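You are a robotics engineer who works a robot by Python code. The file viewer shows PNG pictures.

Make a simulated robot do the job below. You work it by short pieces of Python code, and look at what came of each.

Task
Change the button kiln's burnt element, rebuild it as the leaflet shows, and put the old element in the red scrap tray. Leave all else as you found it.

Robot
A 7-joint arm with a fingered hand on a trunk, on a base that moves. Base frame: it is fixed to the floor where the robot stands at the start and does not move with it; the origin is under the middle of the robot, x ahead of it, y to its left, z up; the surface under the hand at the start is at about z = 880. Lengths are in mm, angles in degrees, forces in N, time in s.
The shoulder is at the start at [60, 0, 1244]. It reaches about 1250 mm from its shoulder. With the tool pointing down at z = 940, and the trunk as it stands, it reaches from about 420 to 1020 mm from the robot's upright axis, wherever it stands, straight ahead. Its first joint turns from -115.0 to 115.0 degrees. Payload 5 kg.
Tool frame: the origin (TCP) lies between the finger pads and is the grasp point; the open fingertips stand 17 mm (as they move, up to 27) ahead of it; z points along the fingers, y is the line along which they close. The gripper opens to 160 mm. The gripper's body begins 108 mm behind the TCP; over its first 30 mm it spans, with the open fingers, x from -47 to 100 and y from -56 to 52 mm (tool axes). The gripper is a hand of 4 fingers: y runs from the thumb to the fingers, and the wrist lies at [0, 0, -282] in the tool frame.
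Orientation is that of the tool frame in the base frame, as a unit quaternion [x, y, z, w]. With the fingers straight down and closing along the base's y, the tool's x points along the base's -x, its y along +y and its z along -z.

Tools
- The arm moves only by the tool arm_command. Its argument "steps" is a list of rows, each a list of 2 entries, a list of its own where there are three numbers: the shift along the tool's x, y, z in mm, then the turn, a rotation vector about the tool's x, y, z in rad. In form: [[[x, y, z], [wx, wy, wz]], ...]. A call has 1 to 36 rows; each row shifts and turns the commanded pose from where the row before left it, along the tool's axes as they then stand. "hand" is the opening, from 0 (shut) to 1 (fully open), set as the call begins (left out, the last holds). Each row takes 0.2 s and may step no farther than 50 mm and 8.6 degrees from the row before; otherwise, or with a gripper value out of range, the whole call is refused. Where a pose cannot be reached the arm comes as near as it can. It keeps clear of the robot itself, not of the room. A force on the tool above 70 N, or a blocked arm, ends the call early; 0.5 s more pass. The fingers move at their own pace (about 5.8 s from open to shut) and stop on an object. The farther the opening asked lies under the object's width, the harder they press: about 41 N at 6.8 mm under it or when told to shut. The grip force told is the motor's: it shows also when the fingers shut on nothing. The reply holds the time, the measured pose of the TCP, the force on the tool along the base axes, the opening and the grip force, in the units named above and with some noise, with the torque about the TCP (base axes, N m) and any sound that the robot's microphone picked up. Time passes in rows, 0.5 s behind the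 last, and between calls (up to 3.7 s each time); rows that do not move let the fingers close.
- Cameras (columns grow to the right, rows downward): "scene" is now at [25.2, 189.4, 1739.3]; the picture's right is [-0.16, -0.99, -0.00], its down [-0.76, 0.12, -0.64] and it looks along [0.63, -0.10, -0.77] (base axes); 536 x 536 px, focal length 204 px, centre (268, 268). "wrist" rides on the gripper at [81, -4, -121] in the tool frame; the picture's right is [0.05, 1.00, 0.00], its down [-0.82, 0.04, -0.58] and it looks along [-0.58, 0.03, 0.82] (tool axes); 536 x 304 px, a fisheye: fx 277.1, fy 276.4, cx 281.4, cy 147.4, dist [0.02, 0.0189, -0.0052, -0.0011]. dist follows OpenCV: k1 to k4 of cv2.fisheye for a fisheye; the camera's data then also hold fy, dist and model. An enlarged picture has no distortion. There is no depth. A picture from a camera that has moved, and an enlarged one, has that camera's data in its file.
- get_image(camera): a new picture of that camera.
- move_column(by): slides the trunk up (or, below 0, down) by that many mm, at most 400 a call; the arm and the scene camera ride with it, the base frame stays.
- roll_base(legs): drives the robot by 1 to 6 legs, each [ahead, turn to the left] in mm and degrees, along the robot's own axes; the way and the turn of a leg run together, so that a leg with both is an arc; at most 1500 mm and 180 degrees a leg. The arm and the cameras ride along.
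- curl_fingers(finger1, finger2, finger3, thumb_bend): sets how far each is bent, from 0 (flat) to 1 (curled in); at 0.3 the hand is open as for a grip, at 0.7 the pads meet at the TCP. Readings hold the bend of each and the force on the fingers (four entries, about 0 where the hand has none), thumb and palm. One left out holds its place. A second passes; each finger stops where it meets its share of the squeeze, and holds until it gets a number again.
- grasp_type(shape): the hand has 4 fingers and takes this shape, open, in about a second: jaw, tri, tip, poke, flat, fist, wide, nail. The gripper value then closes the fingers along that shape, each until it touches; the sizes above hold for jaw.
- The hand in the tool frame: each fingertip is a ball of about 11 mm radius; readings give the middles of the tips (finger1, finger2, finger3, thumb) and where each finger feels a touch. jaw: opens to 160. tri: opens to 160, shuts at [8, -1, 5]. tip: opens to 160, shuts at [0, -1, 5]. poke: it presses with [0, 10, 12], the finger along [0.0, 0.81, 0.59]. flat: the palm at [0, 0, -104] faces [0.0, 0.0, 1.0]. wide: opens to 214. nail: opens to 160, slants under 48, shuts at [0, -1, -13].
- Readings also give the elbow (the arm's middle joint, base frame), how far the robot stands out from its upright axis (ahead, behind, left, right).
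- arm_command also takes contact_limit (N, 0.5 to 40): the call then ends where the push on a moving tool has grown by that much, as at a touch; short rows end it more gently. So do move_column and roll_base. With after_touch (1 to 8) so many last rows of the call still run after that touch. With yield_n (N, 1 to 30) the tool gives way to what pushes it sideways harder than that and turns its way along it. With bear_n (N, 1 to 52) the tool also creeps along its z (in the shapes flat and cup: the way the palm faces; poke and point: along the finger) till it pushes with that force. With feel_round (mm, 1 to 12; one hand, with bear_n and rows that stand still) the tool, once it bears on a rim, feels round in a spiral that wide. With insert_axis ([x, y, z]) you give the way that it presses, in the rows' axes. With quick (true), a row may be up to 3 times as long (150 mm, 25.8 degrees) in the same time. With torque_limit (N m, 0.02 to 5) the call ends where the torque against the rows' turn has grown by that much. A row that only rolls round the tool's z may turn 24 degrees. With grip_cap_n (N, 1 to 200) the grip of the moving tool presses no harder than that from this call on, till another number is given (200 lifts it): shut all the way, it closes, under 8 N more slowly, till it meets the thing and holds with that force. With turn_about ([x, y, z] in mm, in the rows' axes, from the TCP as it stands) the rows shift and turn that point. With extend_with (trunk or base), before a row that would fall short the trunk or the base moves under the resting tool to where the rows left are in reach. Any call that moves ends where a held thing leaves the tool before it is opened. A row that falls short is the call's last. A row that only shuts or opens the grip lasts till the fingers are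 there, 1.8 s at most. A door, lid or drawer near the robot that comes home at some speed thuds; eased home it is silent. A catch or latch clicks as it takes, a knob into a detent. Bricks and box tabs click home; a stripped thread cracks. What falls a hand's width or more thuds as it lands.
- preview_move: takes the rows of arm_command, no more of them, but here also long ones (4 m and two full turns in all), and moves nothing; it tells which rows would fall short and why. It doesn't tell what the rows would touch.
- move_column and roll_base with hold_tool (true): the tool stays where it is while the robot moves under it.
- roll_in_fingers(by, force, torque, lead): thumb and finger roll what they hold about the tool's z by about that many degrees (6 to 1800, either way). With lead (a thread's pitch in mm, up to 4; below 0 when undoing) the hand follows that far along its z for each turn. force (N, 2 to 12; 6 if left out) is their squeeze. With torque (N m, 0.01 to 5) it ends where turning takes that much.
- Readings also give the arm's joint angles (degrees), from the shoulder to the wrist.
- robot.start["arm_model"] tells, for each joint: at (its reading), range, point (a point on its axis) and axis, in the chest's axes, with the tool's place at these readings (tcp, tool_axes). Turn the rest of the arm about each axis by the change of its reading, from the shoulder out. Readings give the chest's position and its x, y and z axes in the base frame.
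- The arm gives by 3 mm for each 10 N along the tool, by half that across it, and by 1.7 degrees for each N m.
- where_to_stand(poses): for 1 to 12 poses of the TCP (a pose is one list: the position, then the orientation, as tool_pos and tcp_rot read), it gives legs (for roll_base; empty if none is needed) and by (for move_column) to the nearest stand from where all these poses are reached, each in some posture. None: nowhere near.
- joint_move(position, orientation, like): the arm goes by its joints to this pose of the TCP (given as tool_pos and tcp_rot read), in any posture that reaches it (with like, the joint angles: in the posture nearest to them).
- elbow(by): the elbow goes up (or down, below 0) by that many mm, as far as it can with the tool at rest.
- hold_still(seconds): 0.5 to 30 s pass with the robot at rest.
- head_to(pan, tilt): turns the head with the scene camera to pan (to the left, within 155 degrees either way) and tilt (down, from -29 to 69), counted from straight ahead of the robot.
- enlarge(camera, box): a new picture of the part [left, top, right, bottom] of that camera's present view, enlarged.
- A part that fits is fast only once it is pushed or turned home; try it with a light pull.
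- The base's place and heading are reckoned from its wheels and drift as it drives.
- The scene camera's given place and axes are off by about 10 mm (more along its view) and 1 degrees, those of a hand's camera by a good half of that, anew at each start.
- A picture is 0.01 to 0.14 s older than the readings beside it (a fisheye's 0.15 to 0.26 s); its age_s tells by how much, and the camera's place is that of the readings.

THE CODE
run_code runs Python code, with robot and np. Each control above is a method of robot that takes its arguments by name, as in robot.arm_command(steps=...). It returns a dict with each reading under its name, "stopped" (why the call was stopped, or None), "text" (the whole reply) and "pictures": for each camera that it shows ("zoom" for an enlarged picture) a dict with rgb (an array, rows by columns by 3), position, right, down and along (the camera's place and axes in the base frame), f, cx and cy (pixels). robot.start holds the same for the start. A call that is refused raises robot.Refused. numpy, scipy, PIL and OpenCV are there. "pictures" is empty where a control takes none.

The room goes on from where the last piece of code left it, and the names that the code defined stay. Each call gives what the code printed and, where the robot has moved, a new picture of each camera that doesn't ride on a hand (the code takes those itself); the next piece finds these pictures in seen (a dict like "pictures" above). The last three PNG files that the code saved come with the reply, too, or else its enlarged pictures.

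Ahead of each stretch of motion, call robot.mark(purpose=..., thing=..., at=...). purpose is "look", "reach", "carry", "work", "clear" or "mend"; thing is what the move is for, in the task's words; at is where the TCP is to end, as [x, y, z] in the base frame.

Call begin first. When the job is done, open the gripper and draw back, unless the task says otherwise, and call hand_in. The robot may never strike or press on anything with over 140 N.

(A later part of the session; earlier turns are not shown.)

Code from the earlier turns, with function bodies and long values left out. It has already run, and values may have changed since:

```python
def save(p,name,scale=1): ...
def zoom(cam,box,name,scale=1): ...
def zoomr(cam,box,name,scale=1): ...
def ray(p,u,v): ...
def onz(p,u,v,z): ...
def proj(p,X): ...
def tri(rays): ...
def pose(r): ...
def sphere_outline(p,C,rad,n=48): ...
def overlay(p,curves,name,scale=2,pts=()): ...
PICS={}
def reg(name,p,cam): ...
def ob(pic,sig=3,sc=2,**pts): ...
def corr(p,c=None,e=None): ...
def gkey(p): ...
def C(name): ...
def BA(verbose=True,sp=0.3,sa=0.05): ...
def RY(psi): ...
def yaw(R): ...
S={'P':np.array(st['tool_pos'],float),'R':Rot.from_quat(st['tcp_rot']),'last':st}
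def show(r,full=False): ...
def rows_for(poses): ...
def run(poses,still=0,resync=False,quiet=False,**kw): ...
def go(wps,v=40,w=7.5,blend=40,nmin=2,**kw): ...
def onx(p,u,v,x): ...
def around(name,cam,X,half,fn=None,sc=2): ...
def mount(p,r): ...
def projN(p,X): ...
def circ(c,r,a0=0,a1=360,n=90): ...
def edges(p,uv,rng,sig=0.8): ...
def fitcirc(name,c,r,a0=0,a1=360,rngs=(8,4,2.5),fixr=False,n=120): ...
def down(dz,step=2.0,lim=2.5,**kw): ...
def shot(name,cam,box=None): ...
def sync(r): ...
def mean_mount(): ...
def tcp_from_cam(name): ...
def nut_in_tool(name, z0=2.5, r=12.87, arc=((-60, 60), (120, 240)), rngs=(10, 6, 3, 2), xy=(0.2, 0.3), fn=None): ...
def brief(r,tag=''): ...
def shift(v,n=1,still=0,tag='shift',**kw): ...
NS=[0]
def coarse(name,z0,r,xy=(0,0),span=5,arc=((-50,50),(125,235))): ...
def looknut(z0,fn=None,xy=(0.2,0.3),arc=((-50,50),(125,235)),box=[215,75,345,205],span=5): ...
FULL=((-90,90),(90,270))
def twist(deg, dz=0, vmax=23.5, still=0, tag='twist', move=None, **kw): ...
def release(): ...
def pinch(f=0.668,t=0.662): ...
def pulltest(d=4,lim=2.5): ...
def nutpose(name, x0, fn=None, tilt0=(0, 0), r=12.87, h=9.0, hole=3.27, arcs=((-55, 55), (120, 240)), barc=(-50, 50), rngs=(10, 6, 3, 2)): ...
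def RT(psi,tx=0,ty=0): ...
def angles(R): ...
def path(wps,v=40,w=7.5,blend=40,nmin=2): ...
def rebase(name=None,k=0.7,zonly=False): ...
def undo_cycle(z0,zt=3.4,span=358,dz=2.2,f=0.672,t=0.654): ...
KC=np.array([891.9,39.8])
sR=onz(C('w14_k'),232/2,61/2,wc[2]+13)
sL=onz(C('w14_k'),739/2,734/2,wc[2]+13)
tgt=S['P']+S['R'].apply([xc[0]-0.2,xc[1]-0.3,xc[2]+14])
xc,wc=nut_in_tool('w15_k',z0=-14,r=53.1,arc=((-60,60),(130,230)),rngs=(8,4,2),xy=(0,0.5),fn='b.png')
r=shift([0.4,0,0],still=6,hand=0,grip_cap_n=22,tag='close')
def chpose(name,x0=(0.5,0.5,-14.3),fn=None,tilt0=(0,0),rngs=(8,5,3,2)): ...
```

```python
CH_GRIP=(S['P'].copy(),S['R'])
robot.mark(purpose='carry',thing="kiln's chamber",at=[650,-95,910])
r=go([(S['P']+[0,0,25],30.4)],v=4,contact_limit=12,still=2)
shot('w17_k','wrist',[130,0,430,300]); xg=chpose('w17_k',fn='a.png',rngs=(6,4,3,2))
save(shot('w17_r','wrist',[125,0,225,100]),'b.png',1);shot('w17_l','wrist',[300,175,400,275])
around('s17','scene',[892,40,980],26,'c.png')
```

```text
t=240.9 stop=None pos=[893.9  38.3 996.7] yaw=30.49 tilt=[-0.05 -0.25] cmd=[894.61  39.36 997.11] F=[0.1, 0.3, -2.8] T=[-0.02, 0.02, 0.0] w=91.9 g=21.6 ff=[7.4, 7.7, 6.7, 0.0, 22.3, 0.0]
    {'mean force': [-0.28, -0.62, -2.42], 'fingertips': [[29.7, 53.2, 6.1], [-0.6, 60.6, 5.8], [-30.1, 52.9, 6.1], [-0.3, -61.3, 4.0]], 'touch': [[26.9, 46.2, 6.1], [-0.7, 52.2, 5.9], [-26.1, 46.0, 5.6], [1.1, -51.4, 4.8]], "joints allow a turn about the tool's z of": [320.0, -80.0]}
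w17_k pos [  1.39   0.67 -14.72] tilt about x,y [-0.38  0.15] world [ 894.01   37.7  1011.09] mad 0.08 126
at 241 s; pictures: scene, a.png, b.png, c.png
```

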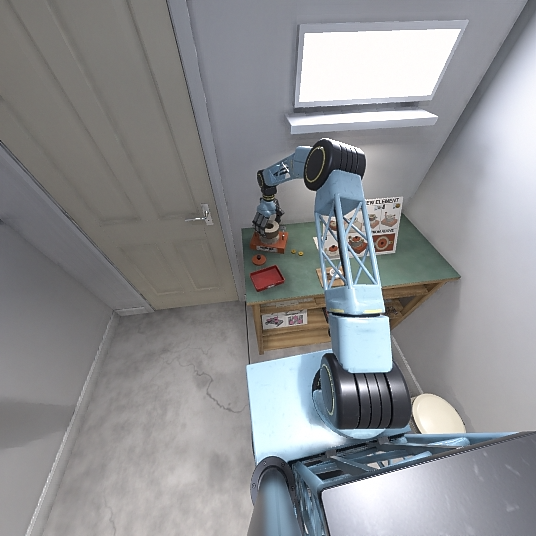

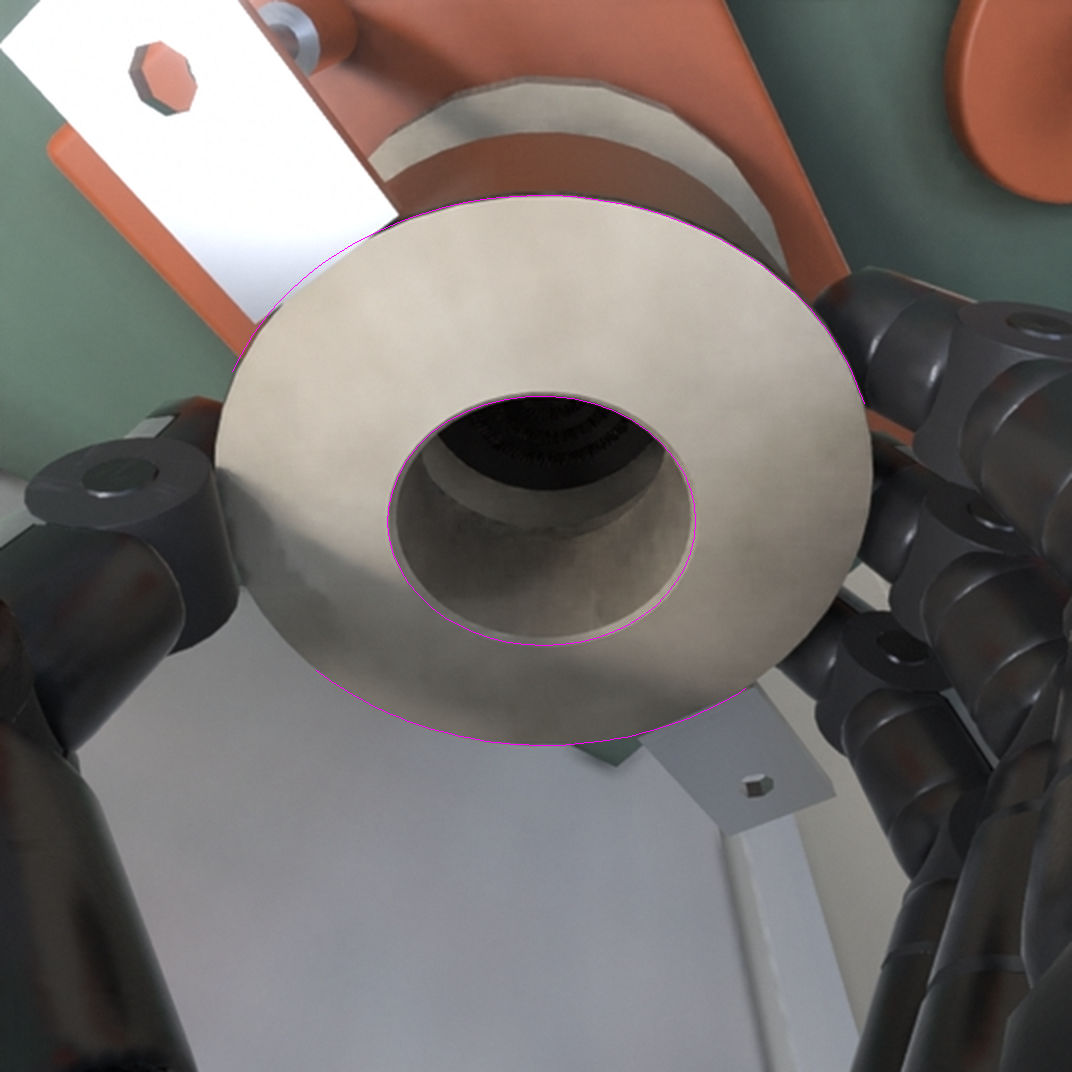

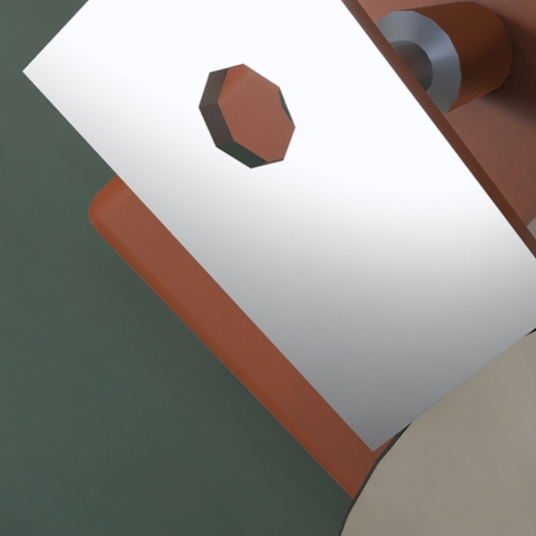

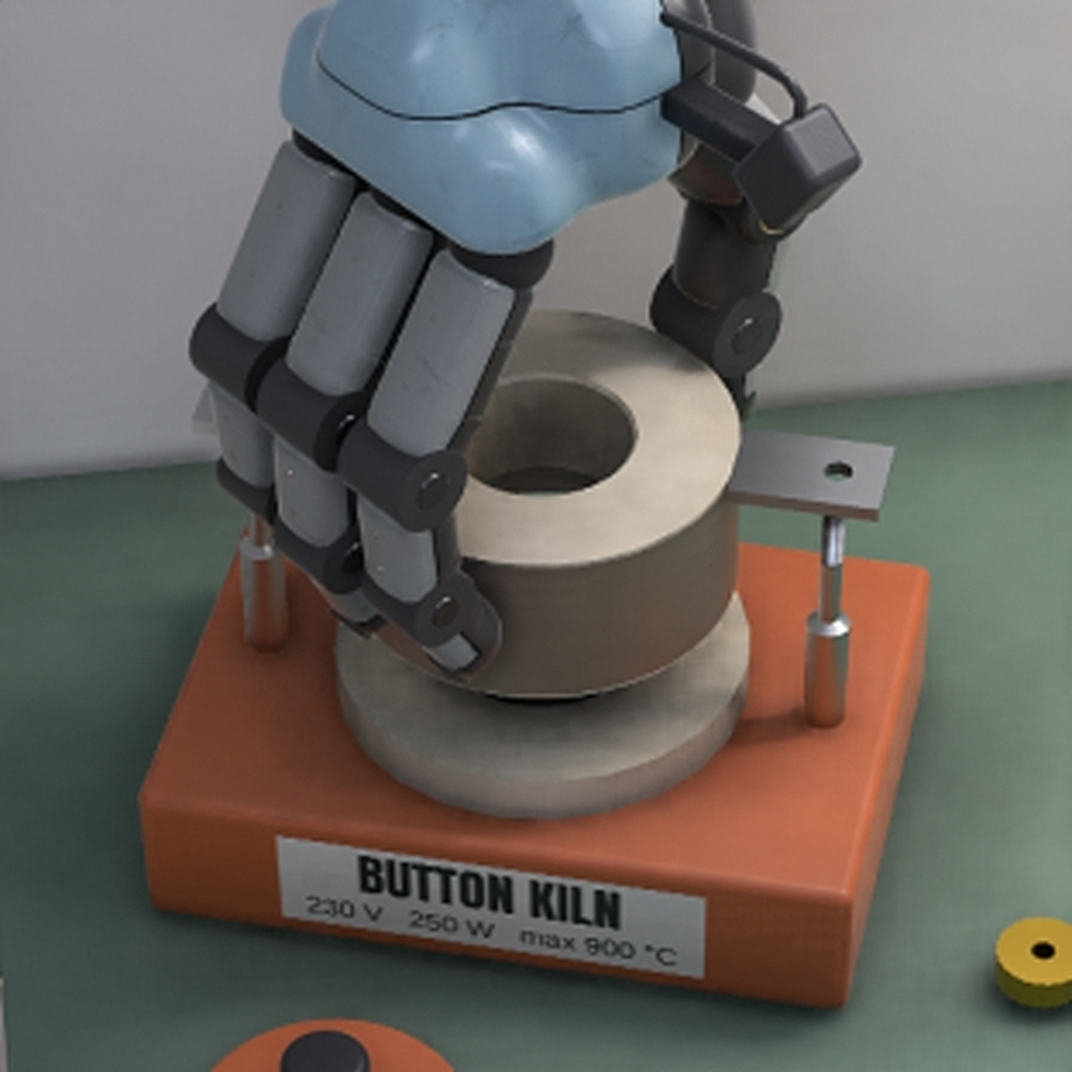

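```python
P=S['P'].copy()
r=go([((P[0],P[1],1060),30.4),((650,-95,1045),45),((650,-95,918),45)],v=32,blend=[25,60],still=1)
save(shot('w18','wrist'),'a.png',2)
r=down(13,1.3,3.0,quiet=True); brief(r,'down')
shot('w18_k','wrist',[130,0,430,300]); xg=chpose('w18_k',rngs=(6,4,3,2))
around('s18','scene',[893,40,950],12,'b.png')
save(shot('s18_all','scene',[245,200,365,320]),'c.png',2)
```

```text
t=244.7 stop=None pos=[649.6 -95.2 917.1] yaw=44.77 tilt=[-0.51  0.04] cmd=[650. -95. 918.] F=[-0.3, 0.2, -3.8] T=[0.0, -0.03, -0.01] w=91.9 g=22.0 ff=[7.3, 7.7, 6.7, 0.0, 22.1, 0.0]
    {'fingertips': [[29.7, 53.2, 6.1], [-0.6, 60.6, 5.8], [-30.1, 52.9, 6.1], [-0.3, -61.3, 4.0]], 'touch': [[27.1, 46.2, 5.8], [0.5, 52.3, 6.2], [-26.5, 46.9, 5.7], [1.0, -51.2, 4.5]], "joints allow a turn about the tool's z of": [360.0, -80.0]}
down t=246.6 stop=stopped in row 7: the force on the tool changed by as much as was asked; the commanded pose now lies on the row's line, as far along as the tool got pos=[650.5 -96.1 910.6] yaw=44.8 F=[-0.7, -0.6, -2.7] T=[0.0, -0.01, -0.01] w=91.8 g=22.0 tips=[-0.6, 60.6, 5.8],[-0.3, -61.3, 4.0] touch=[[26.5, 45.7, 5.8], [-0.5, 52.6, 6.1], [-26.1, 45.7, 6.1], [0.9, -50.4, 4.7]] {}
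w18_k pos [  1.12   1.09 -14.25] tilt about x,y [ 0.34 -0.31] world [648.9  -95.83 926.94] mad 0.08 123
at 247 s; pictures: scene, a.png, b.png, c.png
```

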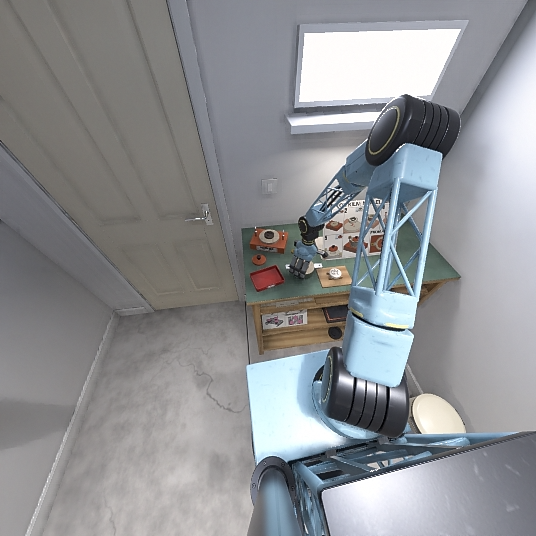

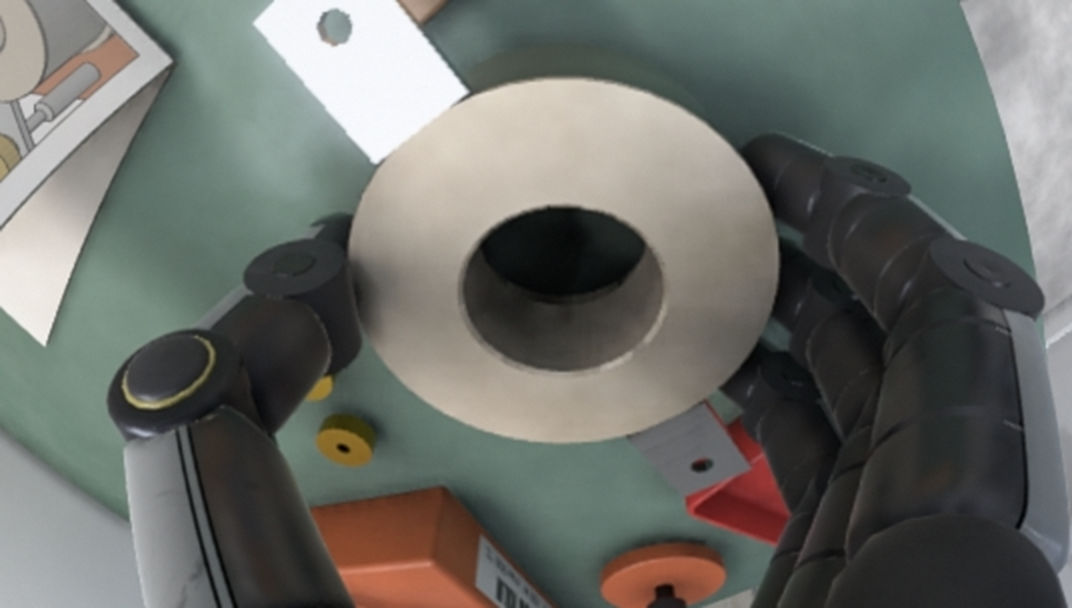

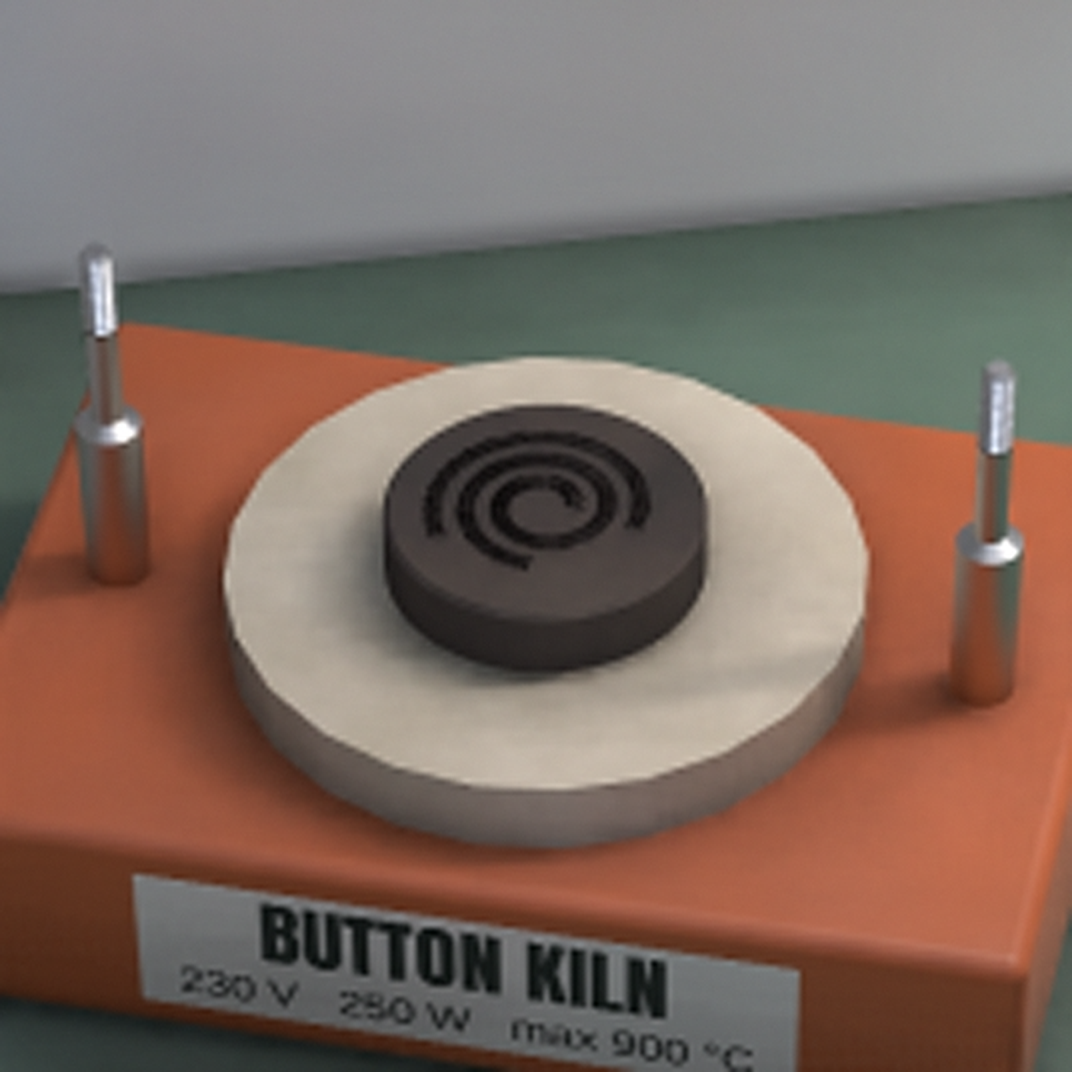

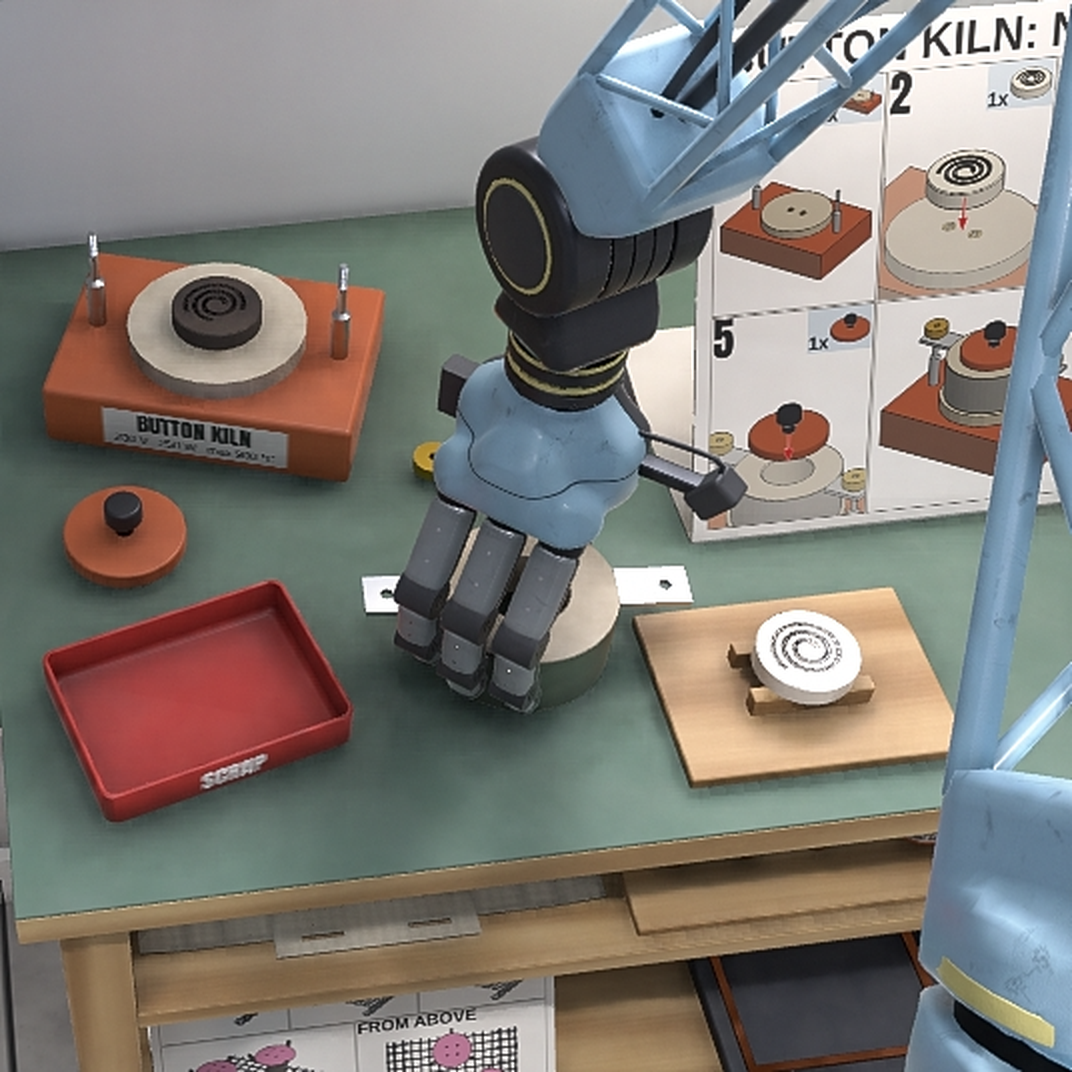

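```python
r=run([(S['P']+[0,0,-1.3],S['R'])],still=2,quiet=True); brief(r,'seat')
c=C('s18')
for z in (954,956): fitcirc('s18',onz(c,547/2,512/2,z),28,rngs=(6,3,2))
fitcirc('s18',onz(c,547/2,570/2,942),57,rngs=(8,4,2))
print(onz(c,96/2,249/2,999),onz(c,999/2,367/2,999))
for n in ('w0_el','s_el'): print(fitcirc(n,[583,-243,915],27.5,rngs=(16,8,4,2)))
```

```text
seat t=247.3 stop=None pos=[650.5 -96.1 910.5] yaw=44.9 F=[-1.31, 0.38, -0.86] T=[-0.04, -0.03, 0.01] w=91.8 g=21.7 tips=[-0.6, 60.6, 5.8],[-0.3, -61.3, 4.0] touch=[[26.4, 45.5, 5.7], [-0.3, 52.7, 6.9], [-25.4, 45.9, 6.5], [1.3, -51.3, 3.9]] {}
s18 c [892.29  39.63 954.  ] r 29.02 n 110 mad 0.12
s18 c [890.02  40.   956.  ] r 28.94 n 110 mad 0.11
s18 c [891.08  39.87 942.  ] r 57.73 n 120 mad 0.14
[924.46 113.21 999.  ] [862.95 -34.8  999.  ]
w0_el c [ 584.55 -243.77  915.  ] r 29.06 n 120 mad 0.03
(array([ 584.55, -243.77,  915.  ]), np.float64(29.060355789253293))
s_el c [ 584.2  -243.73  915.  ] r 29.08 n 118 mad 0.06
(array([ 584.2 , -243.73,  915.  ]), np.float64(29.07573793199311))
at 247 s; pictures: scene
```

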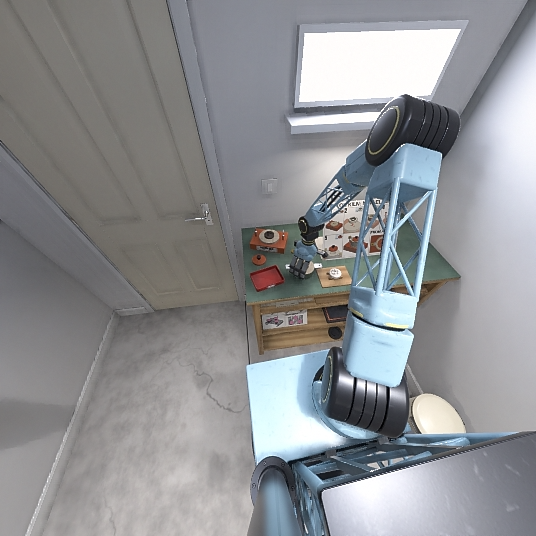

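```python
CH_PARK=(S['P'].copy(),S['R'])
robot.mark(purpose='clear',thing="kiln's chamber",at=[650,-95,980])
r=run([],still=5,hand=0.8,quiet=True); brief(r,'open'); print(r['fingertips'])
shot('w19_k','wrist',[130,0,430,300]); xg=chpose('w19_k',rngs=(6,4,3,2))
if r['grasp_force']<1 and r['grip_width']>112:
    r=go([((650,-95,975),45),((700,-68,1030),42)],v=32,blend=25,quiet=True)
    robot.mark(purpose='reach',thing="burnt element",at=[893,39,960])
    r=go([((893.8,39.4,1045),30.4),((893.8,39.4,990),30.4)],v=32,blend=25,still=1,hand=0.5)
    shot('w20','wrist'); shot('w20_k','wrist',[195,15,365,185]); rebase('w20')
    xe,we=nut_in_tool('w20_k',z0=37,r=29,arc=FULL,rngs=(12,8,4,2),fn='a.png'); save(PICS['w20'],'b.png',2)
```

```text
open t=249.9 stop=None pos=[650.2 -95.8 911.2] yaw=44.9 F=[-0.24, 0.09, 0.38] T=[-0.02, -0.01, -0.01] w=129.1 g=0.1 tips=[0.3, 75.5, 7.8],[-0.3, -76.6, 3.5] touch=None {}
[[30.5, 74.3, 6.3], [0.3, 75.5, 7.8], [-29.3, 74.8, 7.5], [-0.3, -76.6, 3.5]]
w19_k pos [  1.34   0.99 -15.77] tilt about x,y [ 0.31 -0.1 ] world [648.75 -96.16 926.24] mad 0.11 130
t=254.4 stop=None pos=[893.7  38.7 990.5] yaw=30.49 tilt=[-0.22 -0.06] cmd=[893.8  39.4 990. ] F=[0.2, 0.3, -0.1] T=[-0.04, 0.01, -0.02] w=79.3 g=0.0 ff=[0.1, 0.0, 0.0, 0.0, 0.0, 0.0]
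    {'fingertips': [[30.0, 49.9, 6.8], [0.3, 50.2, 6.3], [-29.7, 50.0, 5.7], [0.1, -51.6, 3.6]], "joints allow a turn about the tool's z of": [320.0, -80.0]}
rebase [-0.54 -0.42  0.61]
w20_k in tool [ 0.01  1.83 38.91] world [891.34  40.37 952.32] mad 0.06 117
at 254 s; pictures: scene, a.png, b.png
```

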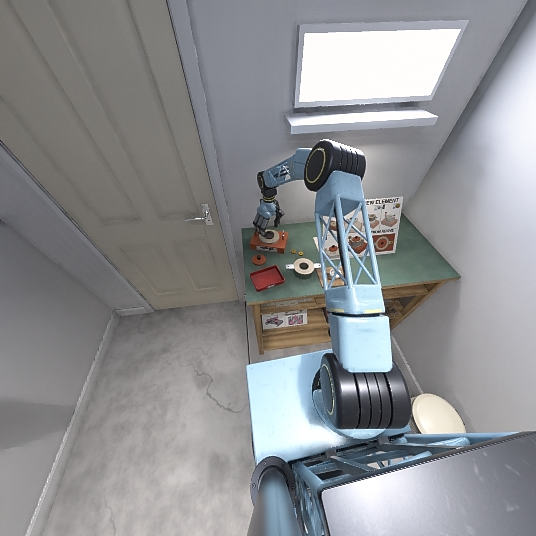

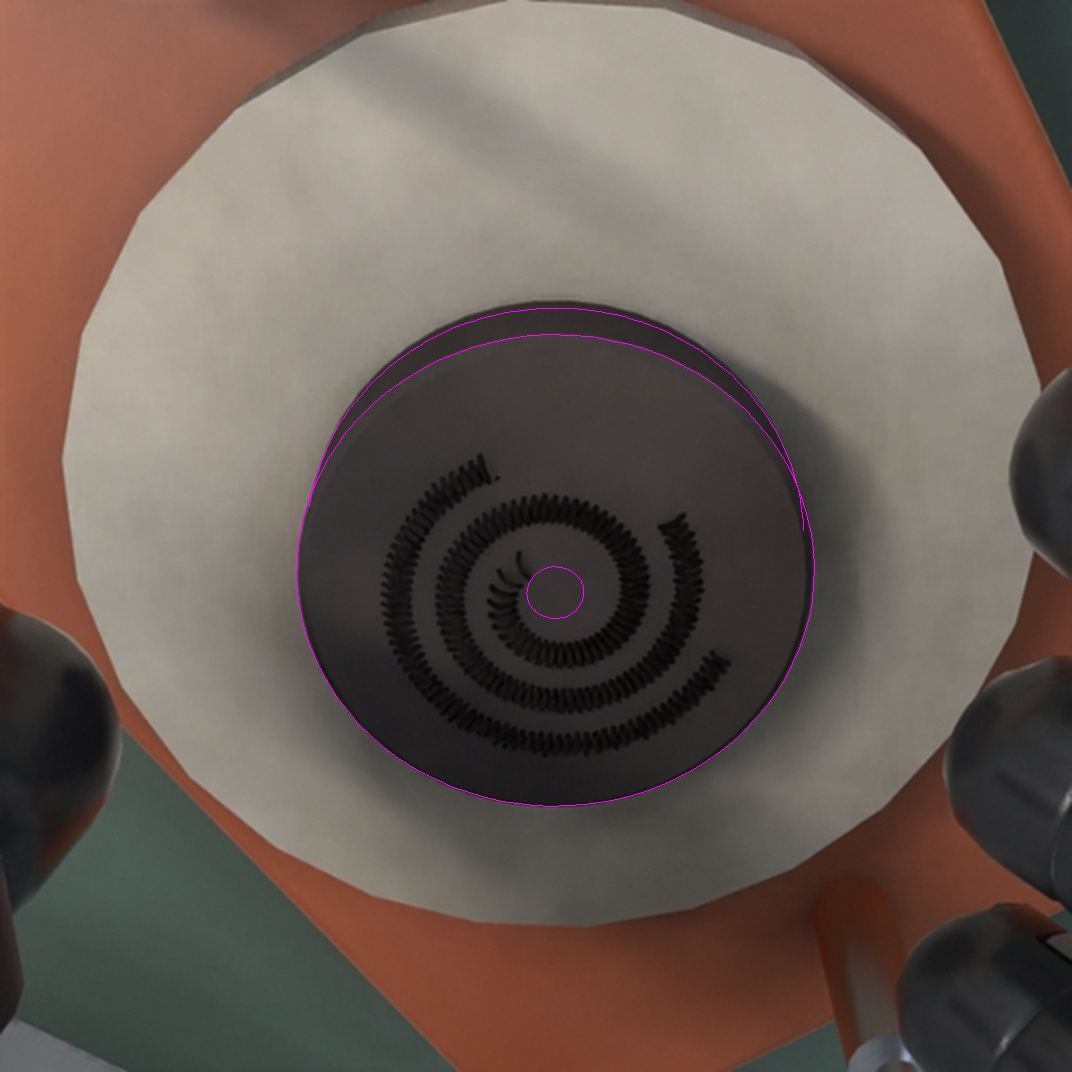

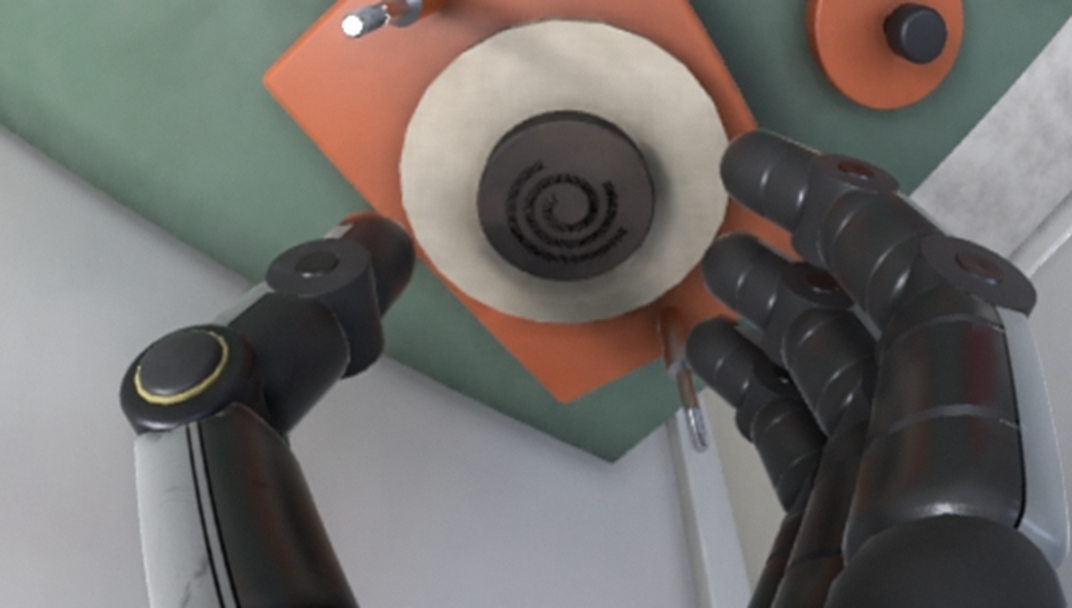

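```python
shot('w20_e','wrist',[232,47,332,147])
tgt=S['P']+S['R'].apply([xe[0]-0.5,xe[1]-0.4,xe[2]-12])
r=go([(tgt,30.4)],v=12,hand=0.43,quiet=True)
r=down(7,0.8,2.0,quiet=True); brief(r,'touch'); print(r['finger forces'],r['fingertips'])
def elpose(name,x0=(0.5,0.4,7.5),fn=None,tilt0=(0,0),rngs=(8,5,3,2)):
    return nutpose(name,x0,fn,tilt0,r=29,h=11.3,hole=0,arcs=((-70,-20),(-20,35),(150,245)),barc=(-45,30),rngs=rngs)
EB=[190,50,370,230]
shot('w21_k','wrist',EB); xe=elpose('w21_k',fn='a.png',rngs=(10,6,3,2))
```

```text
touch t=258.2 stop=stopped in row 9: the force on the tool changed by as much as was asked; the commanded pose now lies on the row's line, as far along as the tool got pos=[894.5  39.6 958.5] yaw=30.5 F=[-0.9, -0.6, 0.8] T=[0.03, 0.01, 0.05] w=68.5 g=0.0 tips=[0.6, 43.6, 5.9],[-0.4, -47.3, 4.2] touch=[None, None, [-29.9, 46.0, 19.3], None] {}
[0.1, 0.1, 1.0, 0.0, 0.1, 0.0] [[30.2, 44.2, 5.8], [0.6, 43.6, 5.9], [-30.3, 44.3, 5.7], [-0.4, -47.3, 4.2]]
w21_k pos [2.12 0.12 4.81] tilt about x,y [-0.05  0.36] world [891.2   40.33 954.33] mad 0.04 196
at 258 s; pictures: scene, a.png
```

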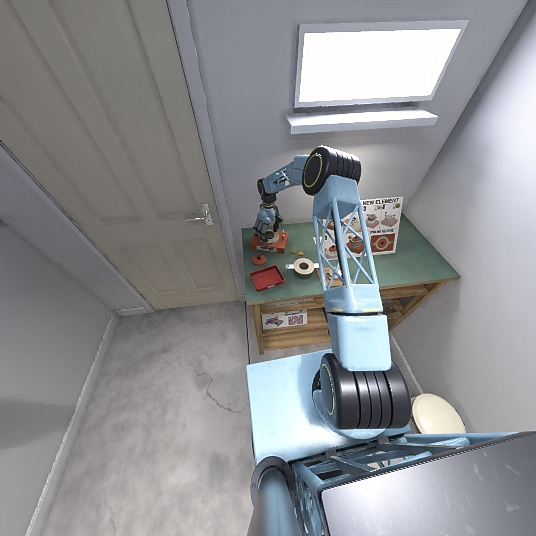

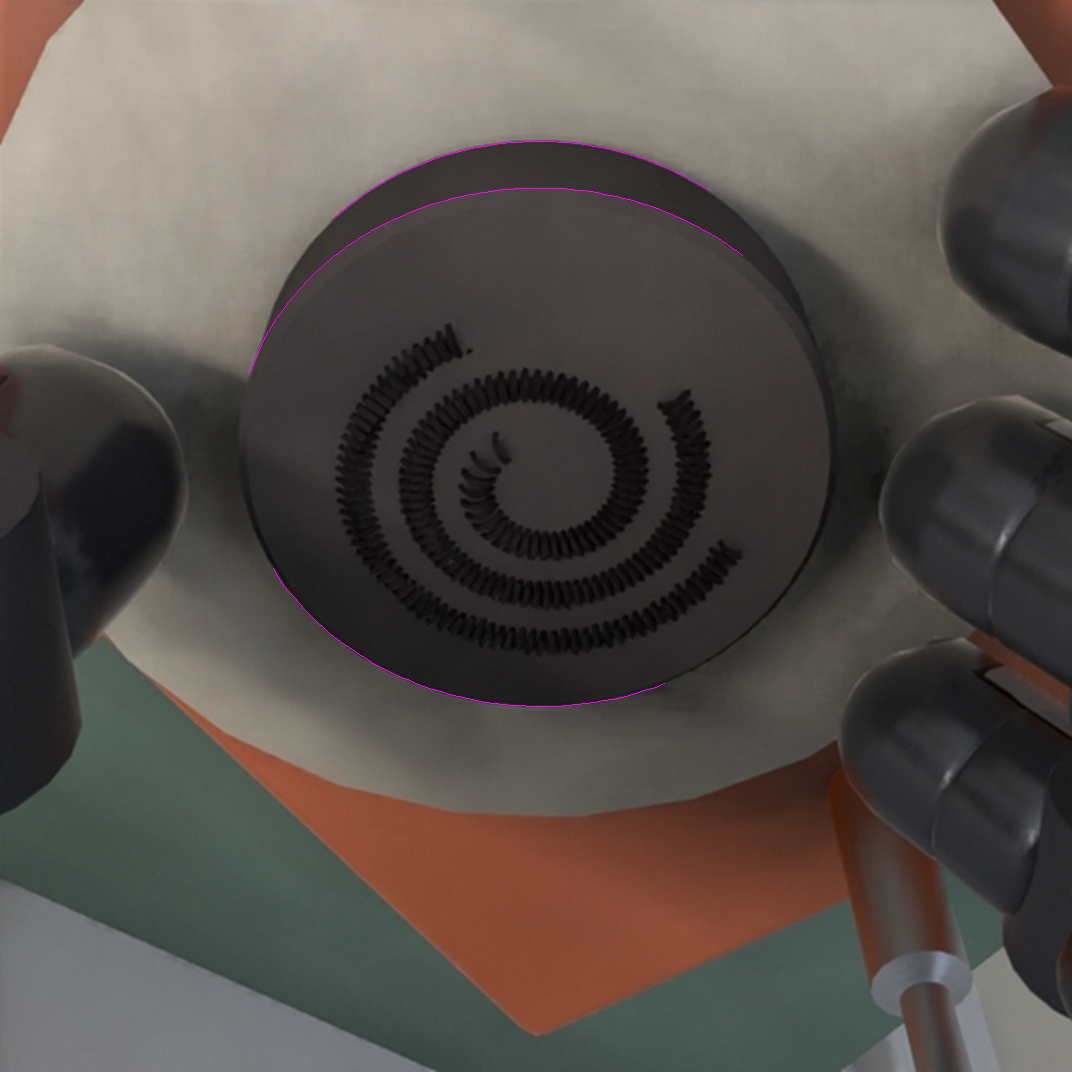

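```python
nut_in_tool('w21_k',z0=5.5,r=29,arc=FULL,rngs=(4,2),xy=(1.6,0.1))
nut_in_tool('w21_k',z0=19.3,r=57.8,arc=((150,235),(30,50),(-50,-30)),rngs=(8,4),xy=(1.2,0.1))
robot.mark(purpose='work',thing="burnt element",at=[893,39,985])
r=shift([0.5,0,0],still=7,hand=0,grip_cap_n=24,tag='close'); print(r['finger forces'],r['fingertips'])
shot('w22_k','wrist',EB); xe=elpose('w22_k',fn='a.png',x0=xe[:3],rngs=(12,6,3,2))
```

```text
w21_k in tool [1.76 0.04 5.46] world [891.56  40.44 953.68] mad 0.04 113
w21_k in tool [ 1.35 -0.09 18.72] world [891.94  40.53 940.41] mad 0.08 91
close t=262.7 stop=None pos=[894.3  41.4 959.6] yaw=30.6 F=[0.29, 3.14, 2.97] T=[0.14, -0.01, 0.06] w=38.5 g=23.7 tips=[0.8, 35.3, 5.5],[-0.4, -38.1, 3.9] touch=[[24.8, 16.2, 6.7], [1.4, 27.6, 7.4], [-23.9, 9.8, 8.8], [1.4, -28.8, 4.3]] {}
[7.9, 7.1, 9.7, 0.0, 21.0, 0.0] [[29.3, 21.1, 5.7], [0.8, 35.3, 5.5], [-29.8, 12.8, 6.2], [-0.4, -38.1, 3.9]]
w22_k pos [ 2.46 -0.9   5.39] tilt about x,y [0.04 0.45] world [892.64  38.52 955.  ] mad 0.04 173
at 263 s; pictures: scene, a.png
```

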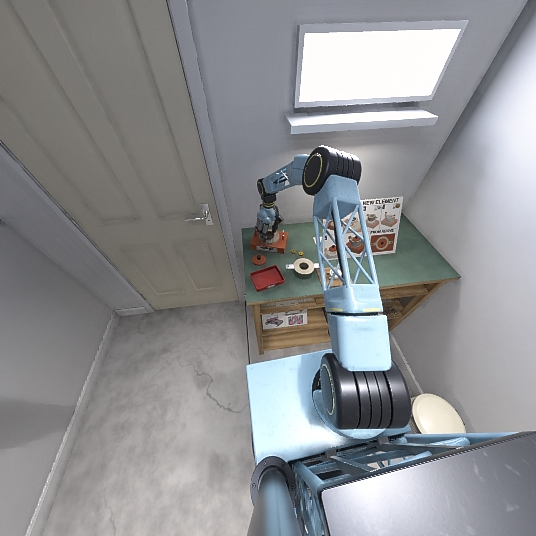

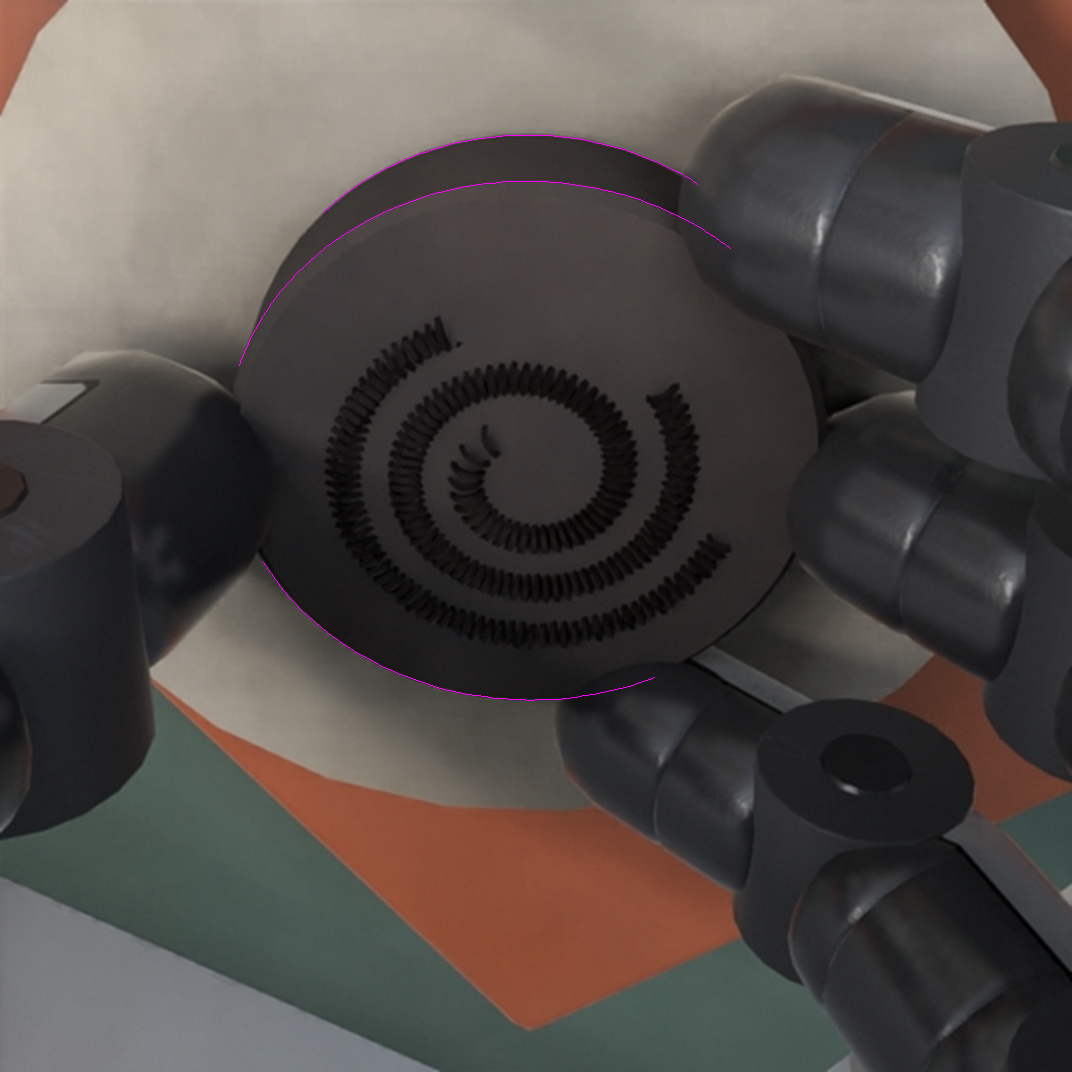

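```python
EL_GRIP=(S['P'].copy(),S['R'])
r=go([(S['P']+[0,0,22],30.4)],v=2.5,contact_limit=18,still=2); print(r['text'][-200:])
shot('w23_k','wrist',EB); xe=elpose('w23_k',fn='a.png',x0=xe[:3],rngs=(12,6,3,2))
around('s23','scene',[893,40,960],22,'b.png')
```

```text
t=265.7 stop=None pos=[893.   40.  981.2] yaw=30.38 tilt=[-0.11 -0.03] cmd=[892.53  40.2  980.5 ] F=[0.1, 0.9, -0.3] T=[0.01, 0.0, -0.01] w=38.2 g=24.0 ff=[8.1, 6.7, 7.8, 0.0, 21.5, 0.0]
    {'mean force': [-0.24, -0.28, -0.92], 'fingertips': [[29.3, 21.1, 5.7], [0.6, 33.7, 5.7], [-29.8, 12.8, 6.2], [0.1, -39.2, 3.3]], 'touch': [[25.2, 15.4, 7.0], [1.2, 26.6, 6.7], [-23.0, 8.6, 8.6], [1.9, -29.1, 5.3]], "joints allow a turn about the tool's z of": [320.0, -80.0], 'heard': 'pop'}
tands out: [956.0, 310.0, 350.0, 350.0]
chest position: [0.1, -0.2, 1245.7]
chest axes: [[1.0, 0.0001, -0.0002], [-0.0001, 1.0, -0.0001], [0.0002, 0.0001, 1.0]]
head pan, tilt: [-9.2, 50.4]
heard: pop
w23_k pos [ 2.45 -1.23  5.86] tilt about x,y [0.25 0.24] world [892.03  38.71 973.97] mad 0.04 175
at 266 s; pictures: scene, a.png, b.png
```

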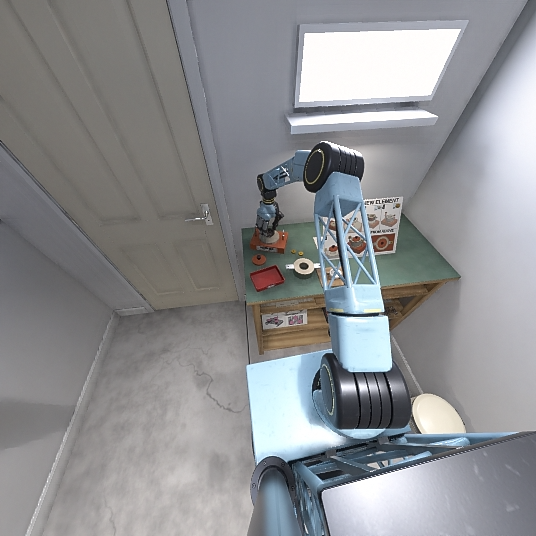

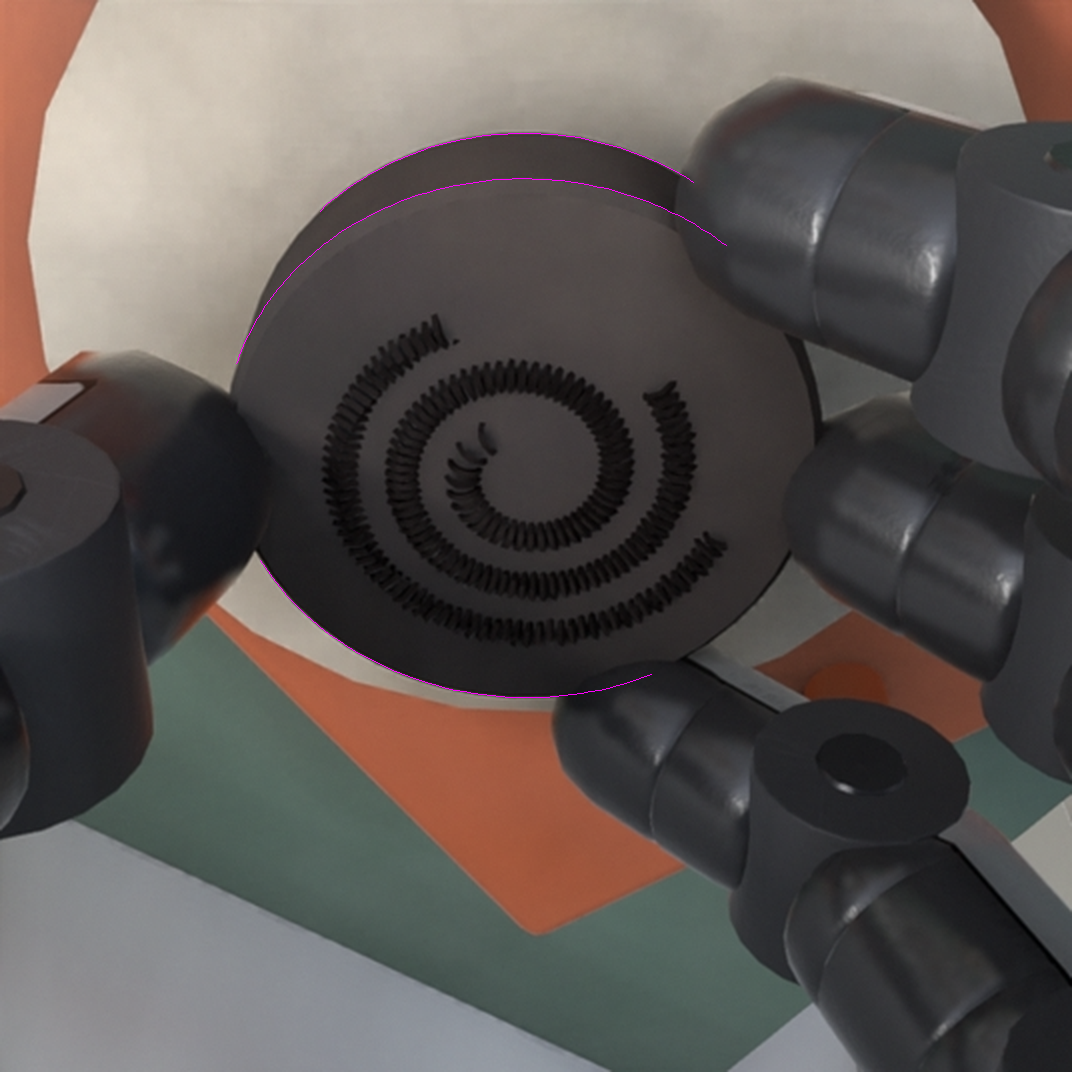

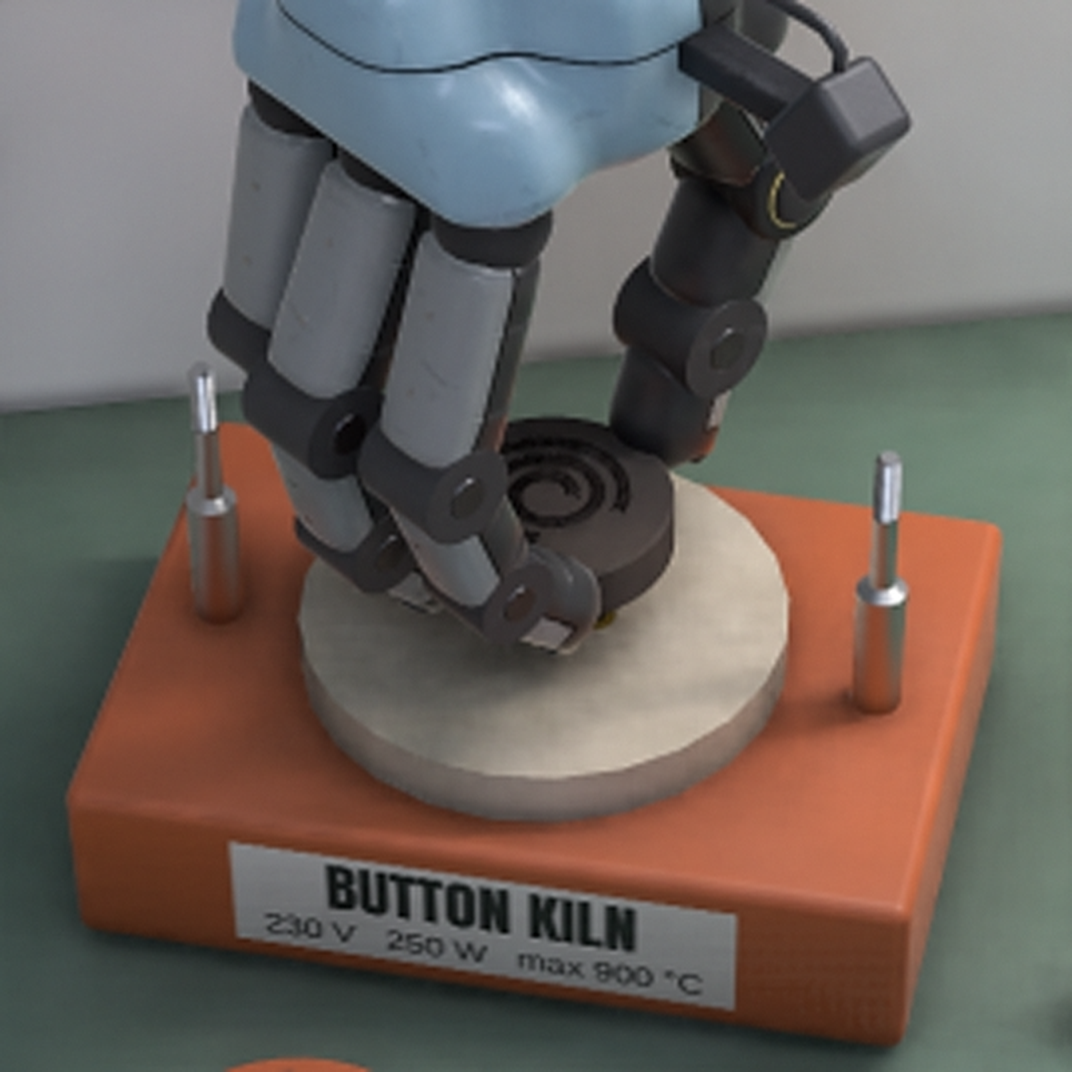

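```python
c=C('s_tray'); cs=np.array([onz(c,u/2,v/2,905) for u,v in [(297,808),(950,570),(745,220),(128,422)]]); print(cs); TC=cs.mean(0); d=cs[0]-cs[1]+cs[3]-cs[2]; TY=np.degrees(np.arctan2(-d[0],d[1])); print(TC,TY)
robot.mark(purpose='carry',thing="burnt element",at=[float(TC[0]),float(TC[1]),912])
P=S['P'].copy()
r=go([((P[0],P[1],1035),30.4),((TC[0],TC[1],1010),TY),((TC[0],TC[1],932),TY)],v=30,blend=[35,45],still=1)
save(shot('w24','wrist'),'a.png',2)
shot('w24_k','wrist',EB); xe=elpose('w24_k',x0=xe[:3],rngs=(12,6,3,2))
save(shot('s24','scene',[236,215,316,295]),'b.png',2)
```

```text
[[562.85 160.87 905.  ]
 [597.32  14.67 905.  ]
 [702.4   38.3  905.  ]
 [670.46 183.49 905.  ]]
[633.26  99.33 905.  ] 12.840807444237674
t=269.3 stop=None pos=[635.5  98.2 932.6] yaw=12.74 tilt=[-0.11 -0.01] cmd=[633.26  99.33 932.  ] F=[0.2, 0.1, -0.6] T=[-0.01, -0.03, 0.01] w=37.6 g=23.5 ff=[8.7, 6.6, 7.4, 0.1, 21.6, 0.0]
    {'fingertips': [[29.3, 21.1, 5.7], [0.6, 33.7, 5.7], [-30.4, 12.5, 8.2], [0.1, -39.2, 3.3]], 'touch': [[24.0, 15.0, 7.1], [1.6, 26.5, 7.2], [-23.1, 9.0, 8.6], [2.6, -28.9, 5.7]], "joints allow a turn about the tool's z of": [320.0, -130.0]}
w24_k pos [ 2.47 -1.26  5.84] tilt about x,y [0.61 0.68] world [632.56  97.05 926.02] mad 0.03 174
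at 269 s; pictures: scene, a.png, b.png
```

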